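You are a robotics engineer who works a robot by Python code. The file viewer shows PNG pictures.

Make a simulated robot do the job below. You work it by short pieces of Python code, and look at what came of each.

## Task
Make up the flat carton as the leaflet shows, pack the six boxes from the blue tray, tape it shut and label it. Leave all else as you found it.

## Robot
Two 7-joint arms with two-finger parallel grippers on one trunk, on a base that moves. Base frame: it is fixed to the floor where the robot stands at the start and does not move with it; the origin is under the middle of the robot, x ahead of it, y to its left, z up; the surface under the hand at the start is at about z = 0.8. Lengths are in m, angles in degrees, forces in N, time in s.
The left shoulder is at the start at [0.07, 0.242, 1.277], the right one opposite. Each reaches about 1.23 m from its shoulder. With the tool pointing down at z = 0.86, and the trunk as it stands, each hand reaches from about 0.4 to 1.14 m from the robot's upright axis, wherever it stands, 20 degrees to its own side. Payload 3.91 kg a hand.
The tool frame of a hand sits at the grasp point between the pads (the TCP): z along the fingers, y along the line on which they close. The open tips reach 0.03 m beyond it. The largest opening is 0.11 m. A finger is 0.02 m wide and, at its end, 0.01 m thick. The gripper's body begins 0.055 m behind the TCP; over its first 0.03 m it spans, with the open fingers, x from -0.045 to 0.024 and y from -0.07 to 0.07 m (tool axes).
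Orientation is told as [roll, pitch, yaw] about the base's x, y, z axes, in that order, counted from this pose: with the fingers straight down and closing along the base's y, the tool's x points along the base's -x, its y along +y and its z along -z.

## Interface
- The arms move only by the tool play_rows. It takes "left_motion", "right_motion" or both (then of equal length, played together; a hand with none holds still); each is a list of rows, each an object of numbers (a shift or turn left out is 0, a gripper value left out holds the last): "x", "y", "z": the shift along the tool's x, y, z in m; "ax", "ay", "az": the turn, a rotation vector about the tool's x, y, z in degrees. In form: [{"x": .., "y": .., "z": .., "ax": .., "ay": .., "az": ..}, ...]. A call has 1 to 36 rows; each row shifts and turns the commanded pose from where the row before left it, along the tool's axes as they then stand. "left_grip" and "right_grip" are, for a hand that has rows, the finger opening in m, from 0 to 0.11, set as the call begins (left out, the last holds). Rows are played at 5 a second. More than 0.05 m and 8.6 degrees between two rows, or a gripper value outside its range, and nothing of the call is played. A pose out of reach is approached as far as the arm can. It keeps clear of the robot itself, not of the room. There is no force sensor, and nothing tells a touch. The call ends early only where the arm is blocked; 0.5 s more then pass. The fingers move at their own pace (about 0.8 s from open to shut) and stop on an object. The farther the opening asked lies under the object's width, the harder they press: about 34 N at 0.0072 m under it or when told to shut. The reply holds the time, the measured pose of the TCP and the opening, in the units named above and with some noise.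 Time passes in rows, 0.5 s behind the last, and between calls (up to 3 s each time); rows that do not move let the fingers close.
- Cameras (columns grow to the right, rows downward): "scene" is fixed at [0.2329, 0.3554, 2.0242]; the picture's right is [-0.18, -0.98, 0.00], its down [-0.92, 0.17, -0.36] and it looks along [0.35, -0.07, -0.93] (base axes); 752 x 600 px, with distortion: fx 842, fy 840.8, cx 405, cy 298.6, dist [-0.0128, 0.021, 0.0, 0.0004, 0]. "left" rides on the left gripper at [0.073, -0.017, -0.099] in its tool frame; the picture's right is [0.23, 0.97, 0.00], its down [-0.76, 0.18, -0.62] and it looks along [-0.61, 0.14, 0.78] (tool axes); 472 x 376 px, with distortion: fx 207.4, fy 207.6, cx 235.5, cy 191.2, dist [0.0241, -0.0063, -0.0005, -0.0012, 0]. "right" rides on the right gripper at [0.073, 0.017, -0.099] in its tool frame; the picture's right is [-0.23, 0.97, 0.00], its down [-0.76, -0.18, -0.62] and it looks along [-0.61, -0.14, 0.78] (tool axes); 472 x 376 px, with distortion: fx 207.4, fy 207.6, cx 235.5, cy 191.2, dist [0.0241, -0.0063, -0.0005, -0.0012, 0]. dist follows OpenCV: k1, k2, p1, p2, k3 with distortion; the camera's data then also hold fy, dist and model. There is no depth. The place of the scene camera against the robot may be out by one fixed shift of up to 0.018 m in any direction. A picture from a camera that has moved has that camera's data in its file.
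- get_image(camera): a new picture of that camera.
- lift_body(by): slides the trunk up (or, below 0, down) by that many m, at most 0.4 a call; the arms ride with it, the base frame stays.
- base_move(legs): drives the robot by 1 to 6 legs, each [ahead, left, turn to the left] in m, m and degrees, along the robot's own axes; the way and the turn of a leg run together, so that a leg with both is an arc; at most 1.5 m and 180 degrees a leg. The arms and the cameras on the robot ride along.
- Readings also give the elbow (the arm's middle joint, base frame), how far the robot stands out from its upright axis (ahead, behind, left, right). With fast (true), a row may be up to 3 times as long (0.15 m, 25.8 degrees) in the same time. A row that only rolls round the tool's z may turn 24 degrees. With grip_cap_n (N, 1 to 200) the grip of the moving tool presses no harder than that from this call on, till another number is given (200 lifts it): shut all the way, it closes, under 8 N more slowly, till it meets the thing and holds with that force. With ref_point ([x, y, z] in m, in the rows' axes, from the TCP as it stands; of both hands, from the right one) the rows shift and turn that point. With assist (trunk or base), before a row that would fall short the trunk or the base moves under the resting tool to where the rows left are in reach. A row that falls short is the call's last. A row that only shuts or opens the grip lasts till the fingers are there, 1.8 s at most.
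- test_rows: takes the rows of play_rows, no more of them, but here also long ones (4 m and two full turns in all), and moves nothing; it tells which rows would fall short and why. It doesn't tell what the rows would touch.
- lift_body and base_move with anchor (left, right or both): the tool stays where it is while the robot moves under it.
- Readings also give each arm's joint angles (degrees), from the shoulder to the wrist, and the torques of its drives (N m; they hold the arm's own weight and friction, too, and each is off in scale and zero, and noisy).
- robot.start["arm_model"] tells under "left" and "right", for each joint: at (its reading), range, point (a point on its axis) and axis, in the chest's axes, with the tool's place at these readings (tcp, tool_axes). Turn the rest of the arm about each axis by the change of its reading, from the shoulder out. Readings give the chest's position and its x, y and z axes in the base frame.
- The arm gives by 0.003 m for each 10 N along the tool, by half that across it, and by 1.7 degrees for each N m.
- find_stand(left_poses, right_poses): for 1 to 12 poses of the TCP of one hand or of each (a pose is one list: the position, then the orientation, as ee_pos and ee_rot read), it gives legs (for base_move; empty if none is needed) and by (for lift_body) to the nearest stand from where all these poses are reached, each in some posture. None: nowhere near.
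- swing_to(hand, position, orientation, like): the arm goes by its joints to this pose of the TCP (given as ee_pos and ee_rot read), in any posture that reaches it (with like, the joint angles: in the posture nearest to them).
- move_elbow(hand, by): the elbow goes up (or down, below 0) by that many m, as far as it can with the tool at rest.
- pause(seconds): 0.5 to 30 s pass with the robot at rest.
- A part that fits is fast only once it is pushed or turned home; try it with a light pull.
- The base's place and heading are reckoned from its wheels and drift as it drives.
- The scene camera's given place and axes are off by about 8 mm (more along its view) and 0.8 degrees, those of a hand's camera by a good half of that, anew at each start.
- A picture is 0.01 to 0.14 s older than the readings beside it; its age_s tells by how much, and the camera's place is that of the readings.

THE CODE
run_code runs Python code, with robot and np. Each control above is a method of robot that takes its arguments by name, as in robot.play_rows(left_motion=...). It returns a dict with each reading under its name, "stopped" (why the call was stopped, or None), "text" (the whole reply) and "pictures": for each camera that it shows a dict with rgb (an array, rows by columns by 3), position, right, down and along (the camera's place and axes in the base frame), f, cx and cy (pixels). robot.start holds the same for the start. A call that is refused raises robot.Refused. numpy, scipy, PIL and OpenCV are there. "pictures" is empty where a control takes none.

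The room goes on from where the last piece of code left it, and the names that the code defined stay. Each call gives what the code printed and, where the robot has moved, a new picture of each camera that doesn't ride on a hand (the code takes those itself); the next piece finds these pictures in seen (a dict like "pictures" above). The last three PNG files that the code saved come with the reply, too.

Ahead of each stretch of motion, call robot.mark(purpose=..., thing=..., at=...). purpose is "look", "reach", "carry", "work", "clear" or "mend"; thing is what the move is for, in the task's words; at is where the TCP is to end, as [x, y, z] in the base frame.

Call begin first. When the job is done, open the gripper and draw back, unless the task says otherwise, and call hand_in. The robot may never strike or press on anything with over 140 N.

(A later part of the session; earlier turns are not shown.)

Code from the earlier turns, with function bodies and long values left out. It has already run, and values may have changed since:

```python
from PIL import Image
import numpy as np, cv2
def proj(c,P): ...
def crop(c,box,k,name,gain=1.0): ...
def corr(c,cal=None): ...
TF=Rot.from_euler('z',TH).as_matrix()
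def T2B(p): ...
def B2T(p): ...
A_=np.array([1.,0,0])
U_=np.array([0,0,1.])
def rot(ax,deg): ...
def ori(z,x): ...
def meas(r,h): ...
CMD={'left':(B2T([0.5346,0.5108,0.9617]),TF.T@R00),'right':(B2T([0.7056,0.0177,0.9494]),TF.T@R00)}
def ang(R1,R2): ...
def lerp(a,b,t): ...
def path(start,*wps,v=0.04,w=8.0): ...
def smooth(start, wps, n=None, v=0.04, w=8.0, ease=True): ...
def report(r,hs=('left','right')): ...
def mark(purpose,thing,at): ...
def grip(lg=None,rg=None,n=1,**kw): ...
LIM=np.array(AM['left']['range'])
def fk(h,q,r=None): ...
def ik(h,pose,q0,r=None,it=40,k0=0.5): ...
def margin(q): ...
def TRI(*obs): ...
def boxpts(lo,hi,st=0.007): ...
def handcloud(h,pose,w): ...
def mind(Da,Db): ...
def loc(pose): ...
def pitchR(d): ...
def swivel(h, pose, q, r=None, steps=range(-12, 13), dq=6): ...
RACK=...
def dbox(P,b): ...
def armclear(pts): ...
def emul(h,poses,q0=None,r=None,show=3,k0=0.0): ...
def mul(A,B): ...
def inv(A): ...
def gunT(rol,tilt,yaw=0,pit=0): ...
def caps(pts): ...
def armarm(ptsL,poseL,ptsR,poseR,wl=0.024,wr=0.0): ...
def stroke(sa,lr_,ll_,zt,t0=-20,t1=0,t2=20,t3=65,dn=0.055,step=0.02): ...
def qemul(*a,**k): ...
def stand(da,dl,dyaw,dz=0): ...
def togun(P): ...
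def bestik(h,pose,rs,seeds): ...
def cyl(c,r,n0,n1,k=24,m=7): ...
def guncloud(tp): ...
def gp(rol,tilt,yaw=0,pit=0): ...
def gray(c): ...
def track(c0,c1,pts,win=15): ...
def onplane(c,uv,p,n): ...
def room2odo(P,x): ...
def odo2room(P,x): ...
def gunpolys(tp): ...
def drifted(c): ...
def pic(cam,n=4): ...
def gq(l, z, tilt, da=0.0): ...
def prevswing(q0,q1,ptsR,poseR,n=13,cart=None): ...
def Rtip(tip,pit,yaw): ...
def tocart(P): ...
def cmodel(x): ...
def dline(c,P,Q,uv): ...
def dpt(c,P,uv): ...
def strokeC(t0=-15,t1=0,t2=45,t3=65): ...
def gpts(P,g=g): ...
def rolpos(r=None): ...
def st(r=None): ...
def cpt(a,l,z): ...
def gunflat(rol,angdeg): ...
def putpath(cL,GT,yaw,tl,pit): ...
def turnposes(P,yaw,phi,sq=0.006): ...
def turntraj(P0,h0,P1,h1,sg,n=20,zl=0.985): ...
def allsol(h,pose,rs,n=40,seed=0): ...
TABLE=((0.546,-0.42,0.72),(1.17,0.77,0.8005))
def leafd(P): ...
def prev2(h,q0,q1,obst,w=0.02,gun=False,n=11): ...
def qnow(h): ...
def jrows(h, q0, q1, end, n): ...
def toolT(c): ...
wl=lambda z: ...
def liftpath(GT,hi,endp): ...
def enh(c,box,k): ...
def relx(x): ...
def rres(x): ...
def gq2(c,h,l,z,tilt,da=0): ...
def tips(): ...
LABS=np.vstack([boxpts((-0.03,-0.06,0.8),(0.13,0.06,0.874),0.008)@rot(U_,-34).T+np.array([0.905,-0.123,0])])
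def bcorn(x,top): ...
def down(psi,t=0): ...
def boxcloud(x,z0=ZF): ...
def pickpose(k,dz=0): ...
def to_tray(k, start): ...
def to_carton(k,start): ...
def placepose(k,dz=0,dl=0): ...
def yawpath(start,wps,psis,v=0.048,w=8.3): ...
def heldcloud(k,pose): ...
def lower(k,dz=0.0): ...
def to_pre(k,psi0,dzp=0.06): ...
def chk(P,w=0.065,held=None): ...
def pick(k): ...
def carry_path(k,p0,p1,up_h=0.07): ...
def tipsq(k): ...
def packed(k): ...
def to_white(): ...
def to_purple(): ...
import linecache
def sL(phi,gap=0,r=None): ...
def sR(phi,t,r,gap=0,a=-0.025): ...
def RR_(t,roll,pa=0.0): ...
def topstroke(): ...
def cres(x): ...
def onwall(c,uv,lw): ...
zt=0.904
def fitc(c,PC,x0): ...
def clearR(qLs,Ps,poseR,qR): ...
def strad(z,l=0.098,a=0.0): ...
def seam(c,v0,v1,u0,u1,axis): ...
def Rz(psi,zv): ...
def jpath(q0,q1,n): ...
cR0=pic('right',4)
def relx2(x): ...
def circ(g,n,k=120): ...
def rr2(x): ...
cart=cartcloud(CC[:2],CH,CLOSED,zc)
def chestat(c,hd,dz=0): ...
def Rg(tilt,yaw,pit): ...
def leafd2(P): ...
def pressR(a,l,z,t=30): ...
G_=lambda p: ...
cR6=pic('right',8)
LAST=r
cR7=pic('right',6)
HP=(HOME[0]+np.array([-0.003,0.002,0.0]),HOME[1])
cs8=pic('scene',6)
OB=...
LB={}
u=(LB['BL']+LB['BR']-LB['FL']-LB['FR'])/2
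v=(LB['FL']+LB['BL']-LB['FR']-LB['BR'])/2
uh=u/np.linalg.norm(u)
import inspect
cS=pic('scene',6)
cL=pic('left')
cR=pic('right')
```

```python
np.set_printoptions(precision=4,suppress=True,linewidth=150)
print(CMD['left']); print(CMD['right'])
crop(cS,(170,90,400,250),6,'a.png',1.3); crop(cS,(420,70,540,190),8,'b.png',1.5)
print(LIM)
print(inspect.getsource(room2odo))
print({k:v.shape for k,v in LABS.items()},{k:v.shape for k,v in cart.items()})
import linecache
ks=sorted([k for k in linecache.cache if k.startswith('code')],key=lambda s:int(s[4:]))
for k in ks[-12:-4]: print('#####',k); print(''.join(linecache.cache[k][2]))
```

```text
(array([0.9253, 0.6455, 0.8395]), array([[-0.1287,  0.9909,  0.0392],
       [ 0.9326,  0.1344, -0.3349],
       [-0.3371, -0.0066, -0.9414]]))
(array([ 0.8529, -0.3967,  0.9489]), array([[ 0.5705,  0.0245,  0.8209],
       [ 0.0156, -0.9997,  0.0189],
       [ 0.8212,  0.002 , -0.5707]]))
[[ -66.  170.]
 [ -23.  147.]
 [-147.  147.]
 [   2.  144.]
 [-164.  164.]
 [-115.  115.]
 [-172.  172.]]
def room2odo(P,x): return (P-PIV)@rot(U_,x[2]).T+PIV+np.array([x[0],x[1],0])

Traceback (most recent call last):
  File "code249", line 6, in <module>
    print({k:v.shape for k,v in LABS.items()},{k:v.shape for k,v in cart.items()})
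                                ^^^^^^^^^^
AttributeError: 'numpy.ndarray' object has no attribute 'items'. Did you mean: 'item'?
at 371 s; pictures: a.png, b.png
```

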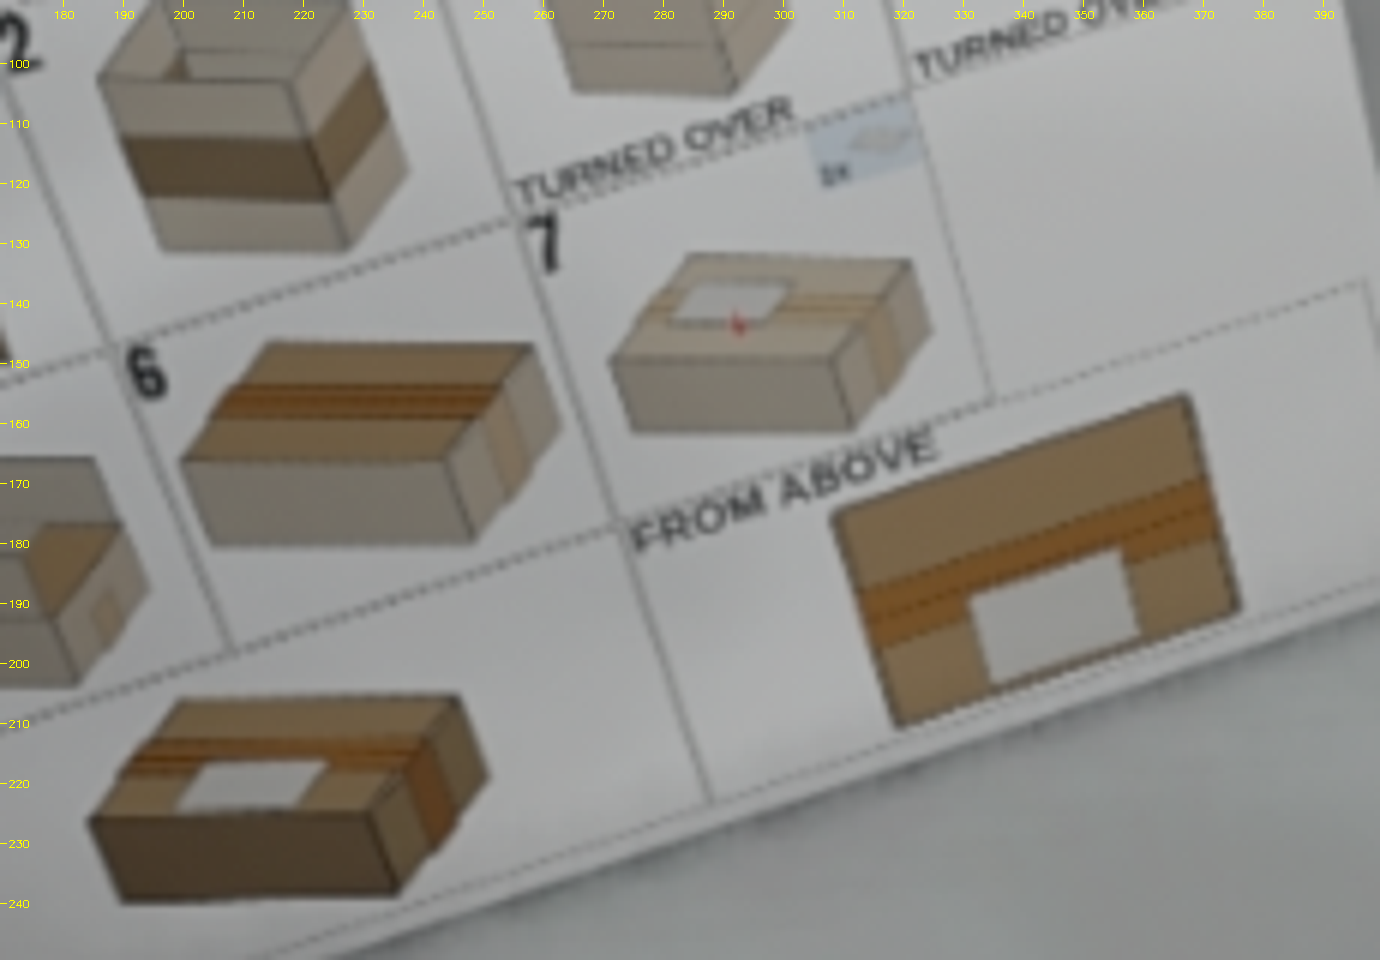

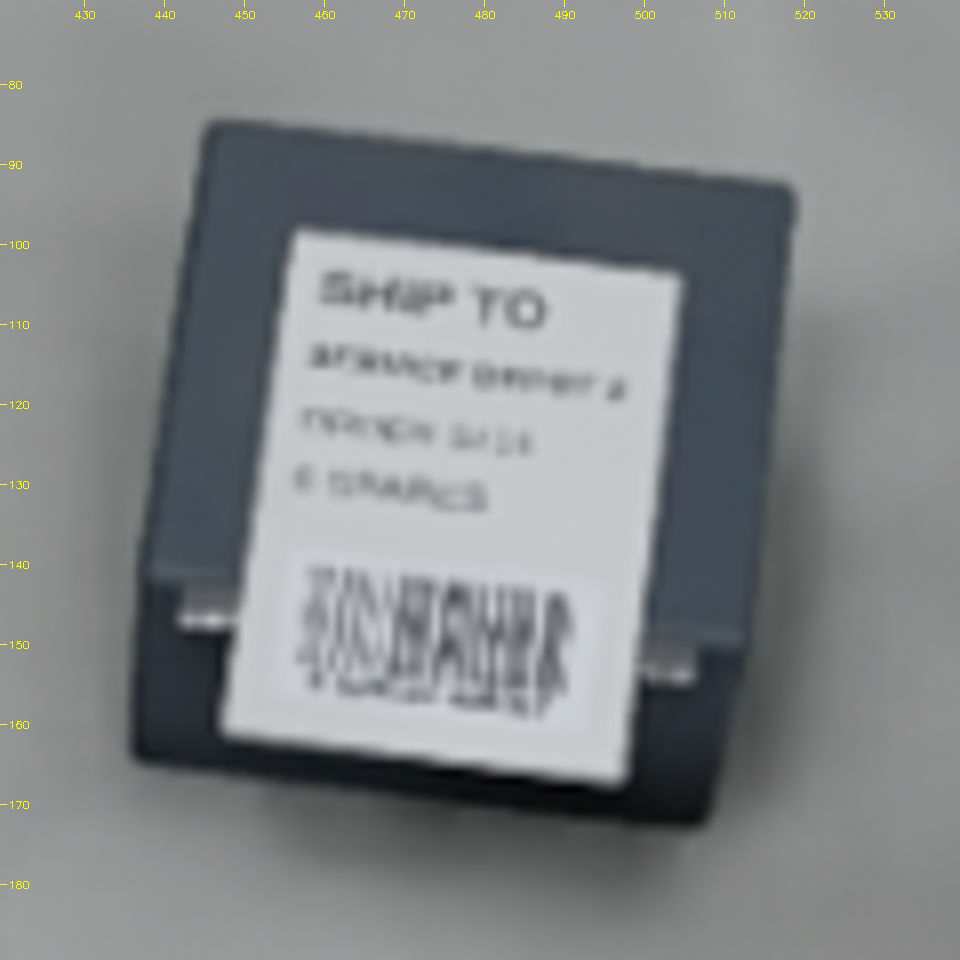

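```python
OFF=np.array([-0.0045,0.0,0])
def labframe(LB):
    u=(LB['BL']+LB['BR']-LB['FL']-LB['FR'])/2; u[2]=0; u/=np.linalg.norm(u); f=(LB['FL']+LB['FR'])/2
    return f,np.c_[u,np.cross(U_,u),U_]      # origin: middle of the front edge; x along label, y to its left, z up
Lf=labframe(LB); Lf=(Lf[0]+OFF,Lf[1]); print(Lf)
def ingrip(yaw,ov=0.018,side=0.008,pit=0):
    z=rot(U_,yaw)@np.array([np.cos(np.radians(pit)),0,-np.sin(np.radians(pit))]); R=ori(z,np.cross(U_,z))
    return (np.array([ov,side,0])-0.03*z,R)
disp={'disp':boxpts((0.035,-0.06,-0.072),(0.145,0.06,-0.001),0.006)@Lf[1].T+Lf[0],'lip':boxpts((0.025,-0.05,-0.004),(0.035,0.05,-0.001),0.003)@Lf[1].T+Lf[0]}
cartn={k:v+OFF for k,v in cart.items()}
AL=lambda h,p,w:np.vstack(list(handcloud(h,p,w).values()))
for yw in (-8,-12,-15,-20):
    G=mul(Lf,ingrip(yw)); Gp=(G[0]-0.04*G[1][:,2],G[1])
    print(yw,G[0],'cart',mind(handcloud('left',G,0.03),cartn)[0],mind(handcloud('left',Gp,0.03),cartn)[0],'leaf %.3f %.3f'%(leafd2(AL('left',G,0.03)-OFF),leafd2(AL('left',Gp,0.03)-OFF)),'disp',mind(handcloud('left',G,0.0),disp)[0],'zmin %.4f'%AL('left',G,0.03)[:,2].min())
GI=ingrip(-15); G=mul(Lf,GI); Gp=(G[0]-0.04*G[1][:,2],G[1])
c0=CMD['left']; print('turn',ang(c0[1],G[1]))
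w0=(c0[0]-0.09*c0[1][:,2],c0[1])
Rv=rot(G[1][:,0],25)@G[1]
if Rv[2,2]>0: Rv=rot(G[1][:,0],-25)@G[1]
V=(np.array([0.815,0.0,0.945]),Rv)
w1=(np.array([0.86,0.56,1.0]),lerp(c0,V,0.15)[1]); w2=(np.array([0.80,0.2,1.02]),lerp(c0,V,0.75)[1])
PA=smooth(c0,[w0,w1,w2,V],v=0.047,w=8.2); o=emul('left',PA,show=2)
PB=smooth(V,[(Gp[0]+U_*0.02-0.01*G[1][:,2],lerp(V,Gp,0.8)[1]),Gp,G],v=0.03); o2=emul('left',PB,o[-1][0],show=1)
def laypose(pit,dz=0.0,a=-0.046):
    # label frame with its far edge on the top at l=-0.057
    u=np.array([0,-np.cos(np.radians(pit)),-np.sin(np.radians(pit))]); y=A_; R=np.c_[u,y,np.cross(u,y)]
    p=np.array([a,-0.057,zt+dz])-0.114*u
    P=loc((p,R)); return (P[0]+OFF,P[1])
for pit in (15,18,22,26):
    H=mul(laypose(pit),GI); print(pit,H[0],H[1][:,2],mind(handcloud('left',H,0.0),cartn)[:2],mind(handcloud('left',H,0.012),cartn)[:2])
H=mul(laypose(22),GI)
PC_=smooth(G,[(G[0]+U_*0.03-0.02*Lf[1][:,0],G[1]),(np.array([0.80,-0.05,0.99]),lerp(G,H,0.3)[1]),(H[0]+U_*0.04,H[1]),H]); o3=emul('left',PC_,o2[-1][0],show=1)
```

```text
(array([ 0.8721, -0.1015,  0.8724]), array([[ 0.8235,  0.5673,  0.    ],
       [-0.5673,  0.8235,  0.    ],
       [ 0.    , -0.    ,  1.    ]]))
-8 [ 0.8694 -0.0848  0.8724] cart (15, 'body', 'BC') (15, 'body', 'AB') leaf 0.069 0.080 disp (6, 'fing', 'lip') zmin 0.8124
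-12 [ 0.8708 -0.0834  0.8724] cart (25, 'body', 'AB') (25, 'body', 'AB') leaf 0.063 0.077 disp (5, 'fing', 'lip') zmin 0.8124
-15 [ 0.872  -0.0823  0.8724] cart (32, 'body', 'AB') (32, 'body', 'AB') leaf 0.056 0.075 disp (4, 'fing', 'lip') zmin 0.8124
-20 [ 0.8741 -0.0807  0.8724] cart (43, 'body', 'BC') (44, 'body', 'AB') leaf 0.044 0.067 disp (4, 'fing', 'lip') zmin 0.8124
turn 96.2954628477848
0 [  58.   60. -104.   28.  141.  -69. -128.] err 0.000 m 23 elb [0.59 0.43 1.29] (np.float64(0.113), 'upright')
2 [  68.   72. -107.   47.  135.  -65. -122.] err 0.000 m 29 elb [0.53 0.48 1.37] (np.float64(0.044), 'beam_hi')
4 [  73.   84. -107.   71.  127.  -57. -116.] err 0.000 m 37 elb [0.44 0.52 1.42] (np.float64(0.001), 'beam_hi')
6 [  74.   90. -106.   87.  125.  -46. -117.] err 0.000 m 39 elb [0.38 0.53 1.44] (np.float64(0.012), 'beam_hi')
8 [  73.   93. -107.   99.  124.  -34. -121.] err 0.000 m 40 elb [0.35 0.53 1.45] (np.float64(0.034), 'beam_hi')
10 [  72.   94. -109.  109.  125.  -23. -129.] err 0.000 m 35 elb [0.35 0.53 1.45] (np.float64(0.046), 'beam_hi')
12 [  72.   92. -113.  117.  130.  -11. -142.] err 0.000 m 27 elb [0.36 0.53 1.44] (np.float64(0.049), 'beam_hi')
14 [  28.   86.  -71.  120.  152.   -1. -171.] err 0.005 m 1 elb [0.39 0.52 1.4 ] (np.float64(0.033), 'beam_hi')
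16 [  21.   77.  -66.  120.  140.    4. -171.] err 0.000 m 1 elb [0.42 0.51 1.32] (np.float64(0.047), 'beam_hi')
18 [  22.   70.  -68.  119.  132.    6. -171.] err 0.000 m 1 elb [0.44 0.48 1.27] (np.float64(0.079), 'beam_hi')
left min clearance (np.float64(0.001), 'beam_hi') at 4 min margin 1 max err 0.005
0 [   6.   64.  -50.  116.  121.    1. -165.] err 0.000 m 7 elb [0.4  0.46 1.21] (np.float64(0.119), 'upright')
1 [ -11.   48.  -25.  112.  115.  -13. -171.] err 0.000 m 1 elb [0.31 0.38 1.09] (np.float64(0.108), 'table')
2 [ -16.   27.   -8.  107.  107.  -32. -171.] err 0.016 m 1 elb [0.24 0.24 0.99] (np.float64(0.066), 'table')
3 [ -15.   11.    3.  102.  102.  -47. -171.] err 0.034 m 1 elb [0.23 0.1  0.94] (np.float64(0.027), 'table')
4 [ -13.    5.    7.  100.   97.  -53. -171.] err 0.034 m 1 elb [0.24 0.04 0.93] (np.float64(0.019), 'table')
5 [ -11.    2.    8.   99.   94.  -55. -171.] err 0.033 m 1 elb [0.25 0.01 0.92] (np.float64(0.019), 'table')
left min clearance (np.float64(0.019), 'table') at 4 min margin 1 max err 0.034
15 [ 0.6249 -0.124   0.9363] [-0.2382 -0.9385 -0.25  ] [(1, 'body', 'AB'), (1, 'body', 'ABup')] [(1, 'body', 'AB'), (1, 'body', 'ABup')]
18 [ 0.6249 -0.1259  0.9426] [-0.2385 -0.9241 -0.2985] [(1, 'body', 'ABup'), (2, 'body', 'AB')] [(1, 'body', 'ABup'), (2, 'body', 'AB')]
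22 [ 0.625  -0.1289  0.9508] [-0.239  -0.9011 -0.3618] [(10, 'body', 'BCup'), (11, 'body', 'ADup')] [(10, 'body', 'BCup'), (11, 'body', 'ADup')]
26 [ 0.6251 -0.1324  0.9588] [-0.2396 -0.8737 -0.4234] [(22, 'body', 'BCup'), (23, 'body', 'ADup')] [(22, 'body', 'BCup'), (23, 'body', 'ADup')]
0 [ -12.    1.   10.  102.   93.  -56. -171.] err 0.025 m 1 elb [0.24 0.01 0.92] (np.float64(0.038), 'table')
1 [ -14.    3.   10.  107.   91.  -59. -171.] err 0.011 m 1 elb [0.23 0.03 0.93] (np.float64(0.07), 'table')
2 [ -15.    7.    9.  111.   91.  -63. -170.] err 0.000 m 2 elb [0.23 0.07 0.93] (np.float64(0.095), 'table')
3 [ -15.   11.    9.  115.   91.  -67. -165.] err 0.000 m 7 elb [0.23 0.11 0.94] (np.float64(0.121), 'table')
4 [ -16.   14.    7.  118.   92.  -71. -164.] err 0.000 m 8 elb [0.22 0.13 0.95] (np.float64(0.137), 'table')
5 [ -17.   17.    5.  120.   92.  -75. -163.] err 0.000 m 9 elb [0.21 0.16 0.96] (np.float64(0.147), 'table')
6 [ -18.   19.    2.  122.   91.  -78. -162.] err 0.000 m 10 elb [0.21 0.18 0.96] (np.float64(0.156), 'table')
7 [ -19.   22.   -1.  124.   91.  -82. -161.] err 0.000 m 11 elb [0.21 0.19 0.97] (np.float64(0.165), 'table')
8 [ -19.   24.   -4.  126.   90.  -85. -160.] err 0.000 m 12 elb [0.21 0.21 0.98] (np.float64(0.173), 'table')
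9 [ -19.   24.   -7.  124.   89.  -87. -162.] err 0.000 m 10 elb [0.2  0.22 0.98] (np.float64(0.163), 'table')
10 [ -20.   24.   -7.  123.   88.  -87. -164.] err 0.000 m 8 elb [0.2  0.21 0.98] (np.float64(0.152), 'table')
left min clearance (np.float64(0.038), 'table') at 0 min margin 1 max err 0.025
at 371 s; pictures: none, as the robot has not moved
```

```python
def flipq(q):
    q=np.array(q,float); w=lambda x:(x+180)%360-180
    return np.r_[q[:4],w(q[4]+180),-q[5],w(q[6]+180)]
qs=np.array([40,60,-70,105,-40,30,-20.])
for nm,P in (('V',V),('Gp',Gp),('G',G),('H',H)):
    q,e,pts=ik('left',P,qs,k0=0); print(nm,q.round(0),round(e,4))
    sw=swivel('left',P,q,steps=range(-14,15),dq=10)
    for k,(q,e,pts) in sw.items():
        if k%2==0: print('   ',k,q.round(0),'m %.0f'%margin(q),pts[3].round(2),armclear(pts),'wr',pts[5].round(2))
```

```text
V [ 16.  69. -61. 119. -30.  -5. -10.] 0.0
    -14 [ -19.   31.   -2.  119.   72.  -43. -139.] m 25 [0.22 0.28 1.01] (np.float64(0.143), 'tray') wr [0.7  0.13 1.03]
    -12 [ -14.   51.  -19.  119.   73.  -22. -127.] m 25 [0.29 0.4  1.11] (np.float64(0.154), 'tray') wr [0.7  0.13 1.03]
    -10 [  -4.   62.  -35.  119.   63.  -10. -109.] m 25 [0.36 0.45 1.18] (np.float64(0.144), 'beam_hi') wr [0.7  0.13 1.03]
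    -8 [  2.  65. -44. 119.  46.  -6. -90.] m 25 [0.38 0.47 1.21] (np.float64(0.118), 'beam_hi') wr [0.7  0.13 1.03]
    -6 [  6.  67. -49. 119.  27.  -5. -70.] m 25 [0.4  0.47 1.22] (np.float64(0.106), 'beam_hi') wr [0.7  0.13 1.03]
    -4 [  9.  68. -53. 119.   8.  -4. -50.] m 25 [0.41 0.48 1.23] (np.float64(0.099), 'beam_hi') wr [0.7  0.13 1.03]
    -2 [ 12.  68. -56. 119. -11.  -4. -30.] m 25 [0.41 0.48 1.24] (np.float64(0.092), 'beam_hi') wr [0.7  0.13 1.03]
    0 [ 16.  69. -61. 119. -30.  -5. -10.] m 25 [0.42 0.48 1.25] (np.float64(0.086), 'beam_hi') wr [0.7  0.13 1.03]
    2 [ 22.  70. -68. 119. -48.  -7.  10.] m 25 [0.44 0.48 1.27] (np.float64(0.078), 'beam_hi') wr [0.7  0.13 1.03]
    4 [ 35.  71. -84. 119. -64. -11.  28.] m 25 [0.47 0.48 1.29] (np.float64(0.07), 'beam_hi') wr [0.7  0.13 1.03]
    6 [  53.   71. -104.  119.  -70.  -16.   38.] m 25 [0.51 0.48 1.33] (np.float64(0.071), 'beam_hi') wr [0.7  0.13 1.03]
    8 [  70.   68. -124.  119.  -73.  -23.   44.] m 23 [0.55 0.47 1.36] (np.float64(0.082), 'beam_hi') wr [0.7  0.13 1.03]
    10 [  85.   62. -144.  119.  -73.  -32.   50.] m 3 [0.61 0.44 1.41] (np.float64(0.123), 'upright') wr [0.7  0.13 1.03]
Gp [ -6.  43. -32. 101.  -8.  22. -51.] 0.0
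    -10 [  -7.  -17.   30.  101. -100.   79.   -3.] m 6 [ 0.29 -0.15  0.94] (np.float64(0.019), 'table') wr [0.72 0.09 0.87]
    -8 [-14.   0.  13. 101. -85.  59.  -2.] m 23 [0.23 0.01 0.93] (np.float64(0.019), 'table') wr [0.72 0.09 0.87]
    -6 [-15.  18.  -3. 101. -67.  41.  -8.] m 41 [0.23 0.16 0.95] (np.float64(0.019), 'table') wr [0.72 0.09 0.87]
    -4 [-13.  30. -15. 101. -48.  30. -20.] m 43 [0.26 0.25 0.99] (np.float64(0.019), 'table') wr [0.72 0.09 0.87]
    -2 [-10.  37. -24. 101. -28.  25. -35.] m 43 [0.3  0.31 1.02] (np.float64(0.019), 'table') wr [0.72 0.09 0.87]
    0 [ -6.  43. -32. 101.  -8.  22. -51.] m 43 [0.33 0.34 1.05] (np.float64(0.019), 'table') wr [0.72 0.09 0.87]
    2 [ -1.  48. -40. 101.  12.  23. -67.] m 43 [0.36 0.37 1.08] (np.float64(0.019), 'table') wr [0.72 0.09 0.87]
    4 [  6.  52. -52. 101.  31.  25. -83.] m 43 [0.4  0.4  1.11] (np.float64(0.019), 'table') wr [0.72 0.09 0.87]
    6 [ 18.  56. -68. 101.  50.  31. -97.] m 43 [0.46 0.41 1.15] (np.float64(0.019), 'table') wr [0.72 0.09 0.87]
    8 [  33.   58.  -89.  101.   64.   39. -106.] m 43 [0.52 0.42 1.19] (np.float64(0.019), 'table') wr [0.72 0.09 0.87]
    10 [  48.   56. -109.  101.   74.   47. -111.] m 38 [0.58 0.41 1.23] (np.float64(0.019), 'table') wr [0.72 0.09 0.87]
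    12 [  62.   52. -129.  101.   83.   57. -113.] m 18 [0.65 0.38 1.27] (np.float64(0.019), 'table') wr [0.72 0.09 0.87]
    14 [  73.   44. -146.  101.   92.   68. -113.] m 1 [0.71 0.33 1.31] (np.float64(0.02), 'table') wr [0.72 0.09 0.87]
G [ -2.  40. -34.  99. -11.  20. -49.] 0.0
    -10 [  -5.  -18.   29.   99. -103.   78.   -4.] m 5 [ 0.31 -0.16  0.94] (np.float64(0.019), 'table') wr [0.75 0.06 0.87]
    -8 [-11.  -1.  11.  99. -88.  58.  -2.] m 22 [ 0.26 -0.01  0.92] (np.float64(0.019), 'table') wr [0.75 0.06 0.87]
    -6 [-12.  17.  -5.  99. -70.  39.  -7.] m 40 [0.26 0.14 0.94] (np.float64(0.019), 'table') wr [0.75 0.06 0.87]
    -4 [ -9.  28. -17.  99. -51.  28. -18.] m 45 [0.29 0.24 0.98] (np.float64(0.019), 'table') wr [0.75 0.06 0.87]
    -2 [ -6.  35. -26.  99. -31.  23. -32.] m 45 [0.32 0.29 1.01] (np.float64(0.019), 'table') wr [0.75 0.06 0.87]
    0 [ -2.  40. -34.  99. -11.  20. -49.] m 45 [0.35 0.32 1.03] (np.float64(0.019), 'table') wr [0.75 0.06 0.87]
    2 [  2.  44. -42.  99.   9.  20. -65.] m 45 [0.38 0.35 1.06] (np.float64(0.019), 'table') wr [0.75 0.06 0.87]
    4 [  8.  48. -51.  99.  29.  22. -81.] m 45 [0.42 0.37 1.09] (np.float64(0.019), 'table') wr [0.75 0.06 0.87]
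    6 [ 18.  52. -65.  99.  48.  27. -96.] m 45 [0.47 0.39 1.12] (np.float64(0.019), 'table') wr [0.75 0.06 0.87]
    8 [  32.   54.  -86.   99.   64.   35. -106.] m 45 [0.53 0.4  1.17] (np.float64(0.019), 'table') wr [0.75 0.06 0.87]
    10 [  47.   54. -106.   99.   76.   44. -111.] m 41 [0.59 0.39 1.22] (np.float64(0.019), 'table') wr [0.75 0.06 0.87]
    12 [  61.   49. -126.   99.   85.   54. -114.] m 21 [0.66 0.37 1.26] (np.float64(0.019), 'table') wr [0.75 0.06 0.87]
    14 [  73.   41. -145.   99.   95.   67. -113.] m 2 [0.73 0.31 1.31] (np.float64(0.019), 'table') wr [0.75 0.06 0.87]
H [ 36.  65. -88. 123. -49.  31.  -6.] 0.0
    -10 [-20.  11.   1. 123. -98. 100.  15.] m 15 [0.18 0.11 0.95] (np.float64(0.143), 'table') wr [0.67 0.04 1.02]
    -8 [-19.  30. -12. 123. -89.  80.  16.] m 21 [0.22 0.26 1.  ] (np.float64(0.158), 'table') wr [0.67 0.04 1.02]
    -6 [-10.  48. -29. 123. -79.  61.  14.] m 21 [0.31 0.38 1.08] (np.float64(0.167), 'table') wr [0.67 0.04 1.02]
    -4 [  3.  58. -48. 123. -69.  47.   9.] m 21 [0.39 0.43 1.15] (np.float64(0.151), 'upright') wr [0.67 0.04 1.02]
    -2 [ 19.  63. -68. 123. -60.  38.   3.] m 21 [0.45 0.45 1.2 ] (np.float64(0.108), 'upright') wr [0.67 0.04 1.02]
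    0 [ 36.  65. -88. 123. -49.  31.  -6.] m 21 [0.5  0.46 1.25] (np.float64(0.097), 'upright') wr [0.67 0.04 1.02]
    2 [  53.   64. -107.  123.  -35.   26.  -18.] m 21 [0.55 0.45 1.29] (np.float64(0.104), 'upright') wr [0.67 0.04 1.02]
    4 [  67.   60. -125.  123.  -15.   23.  -35.] m 21 [0.61 0.43 1.33] (np.float64(0.131), 'beam_hi') wr [0.67 0.04 1.02]
    6 [  76.   56. -137.  123.    5.   22.  -54.] m 10 [0.65 0.41 1.36] (np.float64(0.167), 'table') wr [0.67 0.04 1.02]
at 371 s; pictures: none, as the robot has not moved
```

```python
gun0={k:v for k,v in guncloud(CMD['left']).items()}
OBS={'gun':np.vstack(list(gun0.values())),'cart':np.vstack(list(cartn.values())),'disp':disp['disp']}
def pitchd(R,d):   # pitch the fingers down by d about the horizontal axis across them
    ax=np.cross(U_,R[:,2]); return rot(ax,d)@R
def prev3(h,q0,q1,w=0.03,n=13,show=True):
    p0=fk(h,q0)[0]; p1=fk(h,q1)[0]; dev=0; zmin=9; res=[]
    for t in np.linspace(0,1,n):
        p,R,pts,_=fk(h,np.array(q0)+(np.array(q1)-q0)*t); c=handcloud(h,(p,R),w); al=np.vstack(list(c.values()))
        u=np.clip((p-p0)@(p1-p0)/((p1-p0)@(p1-p0)),0,1); dev=max(dev,np.linalg.norm(p-p0-u*(p1-p0))); zmin=min(zmin,p[2])
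        m=mind(c,OBS)[0]; res.append((armclear(pts)[0],dbox(al,TABLE).min(),dbox(al,RACK['tray']).min(),leafd2(al-OFF),m[0]/1000))
        if show: print(p.round(2),'z',R[:,2].round(1),'elb',pts[3].round(2),np.round(res[-1],3),m[1:])
    print('dev %.3f sink %.3f'%(dev,min(p0[2],p1[2])-zmin),'min arm,table,tray,leaf,obs',np.min(res,0).round(3))
c0=CMD['left']
V=(G[0]-0.085*G[1][:,2]+np.array([-0.01,-0.005,0.055]),pitchd(G[1],8))
qV,e,pts=ik('left',V,[50,58,-106,105,80,40,-115],k0=0); print(V[0],qV.round(0),pts[3].round(2))
for W in ([0.90,0.66,0.95],[0.86,0.64,0.97],[0.82,0.60,0.99],[0.80,0.52,1.0]):
    W0=(np.array(W),c0[1]); PA=smooth(c0,[(c0[0]-0.065*c0[1][:,2],c0[1]),W0],v=0.04); o=emul('left',PA,show=0); print(W,o[-1][0].round(0),o[-1][2][3].round(2))
    prev3('left',o[-1][0],qV,show=(W[0]==0.86))
```

```text
[ 0.8069 -0.0226  0.9274] [  50.   66. -108.  113.   80.   36. -117.] [0.53 0.46 1.29]
left min clearance (np.float64(0.043), 'beam_hi') at 3 min margin 23 max err 0.000
[0.9, 0.66, 0.95] [  68.   72. -107.   46.  133.  -68. -120.] [0.53 0.48 1.38]
dev 0.168 sink 0.134 min arm,table,tray,leaf,obs [0.035 0.    0.017 0.    0.001]
left min clearance (np.float64(0.004), 'beam_hi') at 4 min margin 23 max err 0.000
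[0.86, 0.64, 0.97] [  72.   79. -108.   59.  129.  -65. -115.] [0.47 0.51 1.41]
[0.86 0.64 0.97] z [ 0.  -0.3 -0.9] elb [0.47 0.51 1.41] [0.004 0.138 0.098 0.272 0.099] ('fing', 'gun')
[0.88 0.6  0.94] z [ 0.1 -0.3 -1. ] elb [0.48 0.51 1.4 ] [0.019 0.102 0.081 0.224 0.058] ('fing', 'gun')
[0.89 0.56 0.9 ] z [ 0.1 -0.2 -1. ] elb [0.49 0.5  1.39] [0.035 0.069 0.083 0.173 0.021] ('fing', 'gun')
[0.91 0.52 0.88] z [ 0.2 -0.2 -1. ] elb [0.49 0.5  1.38] [0.047 0.041 0.079 0.119 0.002] ('fing', 'gun')
[0.92 0.47 0.85] z [ 0.3 -0.2 -0.9] elb [0.5  0.5  1.37] [0.057 0.017 0.061 0.061 0.001] ('fing', 'gun')
[0.92 0.41 0.84] z [ 0.4 -0.2 -0.9] elb [0.51 0.49 1.37] [0.06  0.    0.051 0.013 0.01 ] ('fing', 'gun')
[0.93 0.35 0.83] z [ 0.4 -0.3 -0.9] elb [0.51 0.49 1.36] [0.064 0.    0.041 0.001 0.036] ('cam', 'gun')
[0.92 0.28 0.82] z [ 0.5 -0.3 -0.8] elb [0.52 0.48 1.34] [0.069 0.    0.026 0.    0.04 ] ('cam', 'gun')
[0.91 0.22 0.83] z [ 0.6 -0.4 -0.7] elb [0.52 0.48 1.33] [0.059 0.    0.014 0.004 0.088] ('cam', 'gun')
[0.89 0.15 0.84] z [ 0.6 -0.5 -0.6] elb [0.52 0.47 1.32] [0.053 0.003 0.032 0.023 0.146] ('cam', 'gun')
[0.87 0.09 0.86] z [ 0.6 -0.6 -0.5] elb [0.53 0.47 1.31] [0.068 0.026 0.068 0.045 0.135] ('fing', 'disp')
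[0.84 0.03 0.89] z [ 0.6 -0.7 -0.3] elb [0.53 0.46 1.3 ] [0.087 0.05  0.098 0.077 0.098] ('body', 'cart')
[ 0.81 -0.02  0.93] z [ 0.6 -0.8 -0.1] elb [0.53 0.46 1.29] [0.092 0.075 0.133 0.122 0.054] ('body', 'cart')
dev 0.152 sink 0.103 min arm,table,tray,leaf,obs [0.004 0.    0.014 0.    0.001]
left min clearance (np.float64(-0.014), 'beam_hi') at 6 min margin 23 max err 0.000
[0.82, 0.6, 0.99] [  74.   87. -108.   73.  123.  -62. -108.] [0.41 0.52 1.43]
dev 0.136 sink 0.072 min arm,table,tray,leaf,obs [-0.014  0.017  0.027  0.026  0.01 ]
left min clearance (np.float64(0.002), 'beam_hi') at 5 min margin 23 max err 0.000
[0.8, 0.52, 1.0] [  76.   91. -108.   87.  116.  -59.  -97.] [0.37 0.53 1.44]
dev 0.113 sink 0.044 min arm,table,tray,leaf,obs [0.006 0.045 0.04  0.053 0.054]
at 371 s; pictures: none, as the robot has not moved
```

```python
q00=qnow('left')
for W1,W,fr in (([0.92,0.60,0.94],[0.85,0.38,1.0],0.0),([0.92,0.60,0.94],[0.84,0.30,1.0],0.2),([0.92,0.58,0.94],[0.82,0.22,0.99],0.35),([0.92,0.58,0.94],[0.81,0.15,0.98],0.45),([0.92,0.58,0.94],[0.81,0.15,0.98],0.3)):
    W0=(np.array(W),lerp(c0,V,fr)[1]); PA=smooth(c0,[(c0[0]-0.065*c0[1][:,2],c0[1]),(np.array(W1),c0[1]),W0],v=0.047); o=emul('left',PA,show=0); print(W,fr,len(PA),o[-1][0].round(0),o[-1][2][3].round(2),'gun',min(mind(handcloud('left',p,0.05),{'g':OBS['gun']})[0] for p in PA))
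    prev3('left',o[-1][0],qV,show=False)
```

```text
left min clearance (np.float64(0.034), 'upright') at 4 min margin 23 max err 0.000
[0.85, 0.38, 1.0] 0.0 9 [  80.   86. -111.   97.  108.  -54.  -79.] [0.42 0.52 1.43] gun (14, 'fing', 'g')
dev 0.081 sink 0.025 min arm,table,tray,leaf,obs [0.044 0.064 0.071 0.059 0.054]
left min clearance (np.float64(0.031), 'beam_hi') at 5 min margin 23 max err 0.000
[0.84, 0.3, 1.0] 0.2 11 [  76.   88. -110.  108.  102.  -36.  -83.] [0.4  0.53 1.44] gun (14, 'fing', 'g')
dev 0.052 sink 0.005 min arm,table,tray,leaf,obs [0.044 0.075 0.093 0.089 0.054]
left min clearance (np.float64(0.033), 'beam_hi') at 5 min margin 23 max err 0.000
[0.82, 0.22, 0.99] 0.35 13 [  73.   88. -112.  116.   90.  -20.  -78.] [0.4  0.53 1.43] gun (14, 'fing', 'g')
dev 0.028 sink 0.000 min arm,table,tray,leaf,obs [0.043 0.075 0.108 0.112 0.054]
left min clearance (np.float64(0.034), 'beam_hi') at 5 min margin 23 max err 0.000
[0.81, 0.15, 0.98] 0.45 14 [  67.   84. -111.  120.   54.  -11.  -48.] [0.42 0.52 1.41] gun (14, 'fing', 'g')
dev 0.004 sink 0.000 min arm,table,tray,leaf,obs [0.042 0.075 0.12  0.122 0.054]
left min clearance (np.float64(0.036), 'beam_hi') at 4 min margin 23 max err 0.000
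[0.81, 0.15, 0.98] 0.3 14 [  73.   83. -114.  120.   68.  -23.  -51.] [0.44 0.52 1.42] gun (14, 'fing', 'g')
dev 0.009 sink 0.000 min arm,table,tray,leaf,obs [0.046 0.075 0.124 0.122 0.054]
at 371 s; pictures: none, as the robot has not moved
```

```python
cR_=CMD['right']
cn=lambda a,l,z:cpt(a,l,z)+OFF
def inview(cam,pose,P):
    ref=cR if cam=='right' else cL; m=meas(LAST,cam); cc=corr(ref); d=dict(cc); Q=TF@pose[1]@m[1].T@TF.T
    d['position']=T2B(pose[0])+Q@(cc['position']-T2B(m[0]))
    for k in ('right','down','along'): d[k]=Q@cc[k]
    return proj(d,T2B(np.array(P))).round(0)
LP=np.array([LB[k]+OFF for k in ('FL','FR','BL','BR')]); TG=np.array([cn(a,l,zt) for a in (-0.085,-0.008) for l in (-0.057,0.057)])
for tip,pit,yw in ((cn(0.0,-0.14,0.96),30,35),(cn(-0.02,-0.13,0.96),35,45),(cn(-0.04,-0.12,0.96),40,55),(cn(-0.046,-0.11,0.95),45,65)):
    RW=Rtip(tip,pit,yw); pr=smooth(cR_,[(cR_[0]+np.array([-0.03,0,0.03]),cR_[1]),RW],v=0.04); o=emul('right',pr,show=0)
    print(tip,pit,yw,len(pr),o[-1][0].round(0),o[-1][2][3].round(2),min(mind(handcloud('right',p,0),cartn)[0] for p in pr))
    print(inview('right',RW,LP).ravel(),inview('right',RW,TG).ravel())
    for pp,yy in ((55,yw),(65,yw)):
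        pz=path(RW,Rtip(cn(-0.046,-0.045,zt),pp,yy)); o2=qemul('right',pz,o[-1][0]); o3=qemul('right',path(pz[-1],Rtip(cn(-0.046,0.045,zt),pp,yy)),o2[-1][0])
        print('   press',pp,o2[-1][0].round(0),o3[-1][0].round(0),'e %.3f'%max(x[1] for x in o2+o3))
```

```text
right min clearance (np.float64(0.218), 'table') at 0 min margin 5 max err 0.000
[ 0.6596 -0.327   0.96  ] 30 35 7 [  11.   53.  -72.  139.  -23.  -48. -120.] [ 0.36 -0.91  1.12] (57, 'fing', 'ADup')
[180.  30. 197.  55. 237.  -3. 259.  19.] [136. 244.  63. 201. 176. 178. 103. 146.]
   press 55 [  18.   36.  -78.  135.   -1.  -77. -132.] [  18.   25.  -80.  129.   -3.  -83. -133.] e 0.000
   press 65 [  21.   33.  -78.  134.   10.  -86. -134.] [  22.   22.  -80.  128.    7.  -91. -133.] e 0.000
right min clearance (np.float64(0.218), 'table') at 0 min margin 4 max err 0.000
[ 0.6394 -0.3175  0.96  ] 35 45 8 [  17.   55.  -76.  140.  -10.  -45. -131.] [ 0.39 -0.92  1.14] (56, 'fing', 'ADup')
[219. -15. 234.  18. 288. -48. 309. -18.] [154. 209.  88. 156. 199. 151. 129. 107.]
   press 55 [  23.   39.  -82.  135.    5.  -71. -138.] [  23.   27.  -83.  130.    3.  -77. -138.] e 0.000
   press 65 [  27.   35.  -82.  134.   15.  -81. -139.] [  27.   24.  -83.  128.   13.  -87. -138.] e 0.000
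right min clearance (np.float64(0.219), 'table') at 0 min margin 3 max err 0.000
[ 0.6192 -0.3079  0.96  ] 40 55 9 [  24.   56.  -81.  141.    4.  -44. -143.] [ 0.42 -0.93  1.16] (56, 'fing', 'ADup')
[271. -63. 282. -19. 357. -94. 375. -51.] [174. 181. 112. 116. 225. 128. 158.  70.]
   press 55 [  28.   41.  -85.  134.   12.  -65. -146.] [  27.   29.  -86.  130.   10.  -72. -144.] e 0.000
   press 65 [  31.   37.  -86.  133.   21.  -76. -146.] [  31.   26.  -86.  128.   19.  -82. -144.] e 0.000
right min clearance (np.float64(0.219), 'table') at 0 min margin 5 max err 0.000
[ 0.613  -0.2981  0.95  ] 45 65 10 [  31.   55.  -86.  139.   18.  -45. -155.] [ 0.46 -0.92  1.17] (47, 'fing', 'ADup')
[ 335. -115.  337.  -55.  445. -138.  456.  -78.] [181. 165. 123.  82. 244. 117. 180.  35.]
   press 55 [  33.   42.  -88.  134.   20.  -60. -154.] [  32.   31.  -88.  129.   17.  -67. -152.] e 0.000
   press 65 [  36.   38.  -89.  133.   26.  -72. -154.] [  36.   27.  -89.  128.   25.  -77. -151.] e 0.000
at 371 s; pictures: none, as the robot has not moved
```

```python
found=[]
PT=np.array([[0.36,-0.98,0.0],[0.36,-0.98,0.6],[0.36,-0.98,1.1]])
for k,v in list(globals().items()):
    if isinstance(v,dict) and 'rgb' in v and 'position' in v:
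        try:
            uv=proj(v,T2B(PT)); h_,w_=v['rgb'].shape[:2]
            ok=(uv[:,0]>0)&(uv[:,0]<w_)&(uv[:,1]>0)&(uv[:,1]<(h_ if w_>500 else 230))
            if ok.any(): found.append((int(ok.sum()),k,uv.round(0).tolist()))
        except Exception as e: pass
found.sort(reverse=True)
for f in found[:14]: print(f)
ims=[]
for n_,k,uv in found[:6]:
    a=np.clip(255*(globals()[k]['rgb']/255.)**(1/1.4),0,255).astype(np.uint8).copy()
    for u in uv: cv2.circle(a,(int(np.clip(u[0],-999,999)),int(np.clip(u[1],-999,999))),4,(255,0,0),1)
    ims.append(cv2.resize(a,(472,376)))
while len(ims)<6: ims.append(np.zeros((376,472,3),np.uint8))
Image.fromarray(np.vstack([np.hstack(ims[:3]),np.hstack(ims[3:])])).save('a.png')
```

```text
(3, 'L59', [[245.0, 209.0], [274.0, 129.0], [319.0, 4.0]])
(2, 'L26', [[277.0, 126.0], [328.0, 45.0], [449.0, -147.0]])
(2, 'L25', [[299.0, 152.0], [363.0, 89.0], [507.0, -53.0]])
(2, 'L16', [[168.0, 135.0], [143.0, 205.0], [106.0, 304.0]])
(1, 'cLh', [[135.0, 189.0], [134.0, 261.0], [131.0, 354.0]])
(1, 'cLg', [[133.0, 178.0], [101.0, 254.0], [58.0, 355.0]])
(1, 'cL8', [[113.0, 182.0], [78.0, 255.0], [33.0, 347.0]])
(1, 'cL7', [[121.0, 162.0], [86.0, 234.0], [39.0, 329.0]])
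(1, 'cL', [[113.0, 182.0], [78.0, 254.0], [33.0, 346.0]])
(1, 'R27', [[435.0, 75.0], [612.0, 123.0], [-10000.0, -10000.0]])
(1, 'R26', [[436.0, 75.0], [613.0, 123.0], [-10000.0, -10000.0]])
(1, 'R24', [[441.0, 65.0], [628.0, 107.0], [-10000.0, -10000.0]])
(1, 'R23', [[442.0, 67.0], [630.0, 109.0], [-10000.0, -10000.0]])
(1, 'R17', [[420.0, 45.0], [593.0, 67.0], [-10000.0, -10000.0]])
at 371 s; pictures: a.png
```

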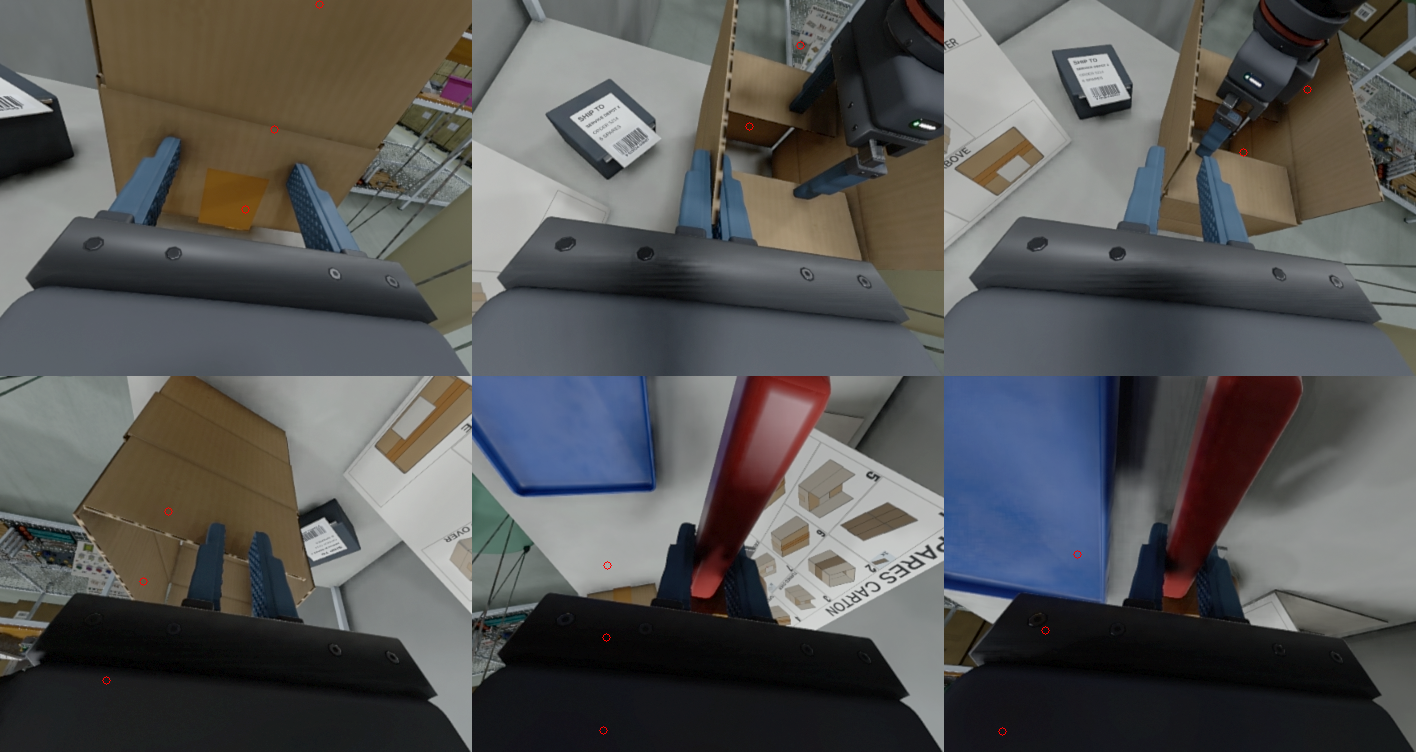

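```python
PT=np.array([[a,l,0.0] for a in (0.0,0.3,0.6,0.9) for l in (-1.1,-1.4,-1.7,-2.0)])
found=[]
for k,v in list(globals().items()):
    if isinstance(v,dict) and 'rgb' in v and 'position' in v and v['rgb'].shape[1]<500:
        uv=proj(v,T2B(PT)); ok=(uv[:,0]>0)&(uv[:,0]<472)&(uv[:,1]>0)&(uv[:,1]<225)
        if ok.any(): found.append((int(ok.sum()),k,B2T(v['position']).round(2).tolist()))
found.sort(reverse=True); print(found[:24])
def fgrid(k,s=2):
    v=globals()[k]; a=np.clip(255*(v['rgb']/255.)**(1/1.4),0,255).astype(np.uint8); a=cv2.resize(a,None,fx=s,fy=s,interpolation=cv2.INTER_CUBIC)
    for l,col in ((-1.0,(255,0,0)),(-1.3,(255,255,0)),(-1.6,(0,255,0)),(-1.9,(0,255,255))):
        uv=proj(v,T2B(np.linspace([-0.5,l,0],[1.2,l,0],40))); uv=uv[(np.abs(uv)<900).all(1)]
        if len(uv)>1: cv2.polylines(a,[np.round(uv*s).astype(np.int32)],False,col,1)
    cv2.putText(a,k,(10,30),0,1,(255,255,255),2); return a
Image.fromarray(np.vstack([np.hstack([fgrid('L16'),fgrid('L59')]),np.hstack([fgrid('L26'),fgrid('R27')])])).save('a.png')
```

```text
[(16, 'cL7', [0.85, 0.56, 1.0]), (16, 'L59', [0.72, 0.07, 0.97]), (16, 'L26', [0.82, 0.06, 1.17]), (16, 'L25', [0.7, 0.14, 1.21]), (16, 'L16', [0.7, 0.16, 1.18]), (15, 'L33d', [0.89, 0.76, 0.95]), (15, 'L33', [0.89, 0.76, 0.95]), (14, 'cLg', [0.81, 0.56, 0.91]), (14, 'cL', [0.89, 0.74, 0.91]), (14, 'L52', [0.81, 0.56, 0.91]), (14, 'L50', [0.82, 0.56, 0.93]), (14, 'L34', [0.9, 0.74, 0.91]), (13, 'cL8', [0.89, 0.75, 0.91]), (10, 'cLh', [0.77, 0.5, 1.14]), (9, 'L24', [0.69, 0.07, 1.12]), (8, 'L23', [0.67, 0.07, 1.1]), (7, 'R0', [0.62, -0.15, 1.05]), (7, 'L22', [0.66, -0.01, 1.16]), (7, 'L21', [0.66, -0.02, 1.13]), (7, 'L20', [0.66, -0.01, 1.17]), (7, 'L19', [0.66, 0.06, 1.2]), (6, 'L13', [0.79, 0.06, 1.18]), (4, 'cL2', [0.6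, 0.05, 0.98]), (4, 'R13', [0.8, -0.25, 1.17])]
at 371 s; pictures: a.png
```

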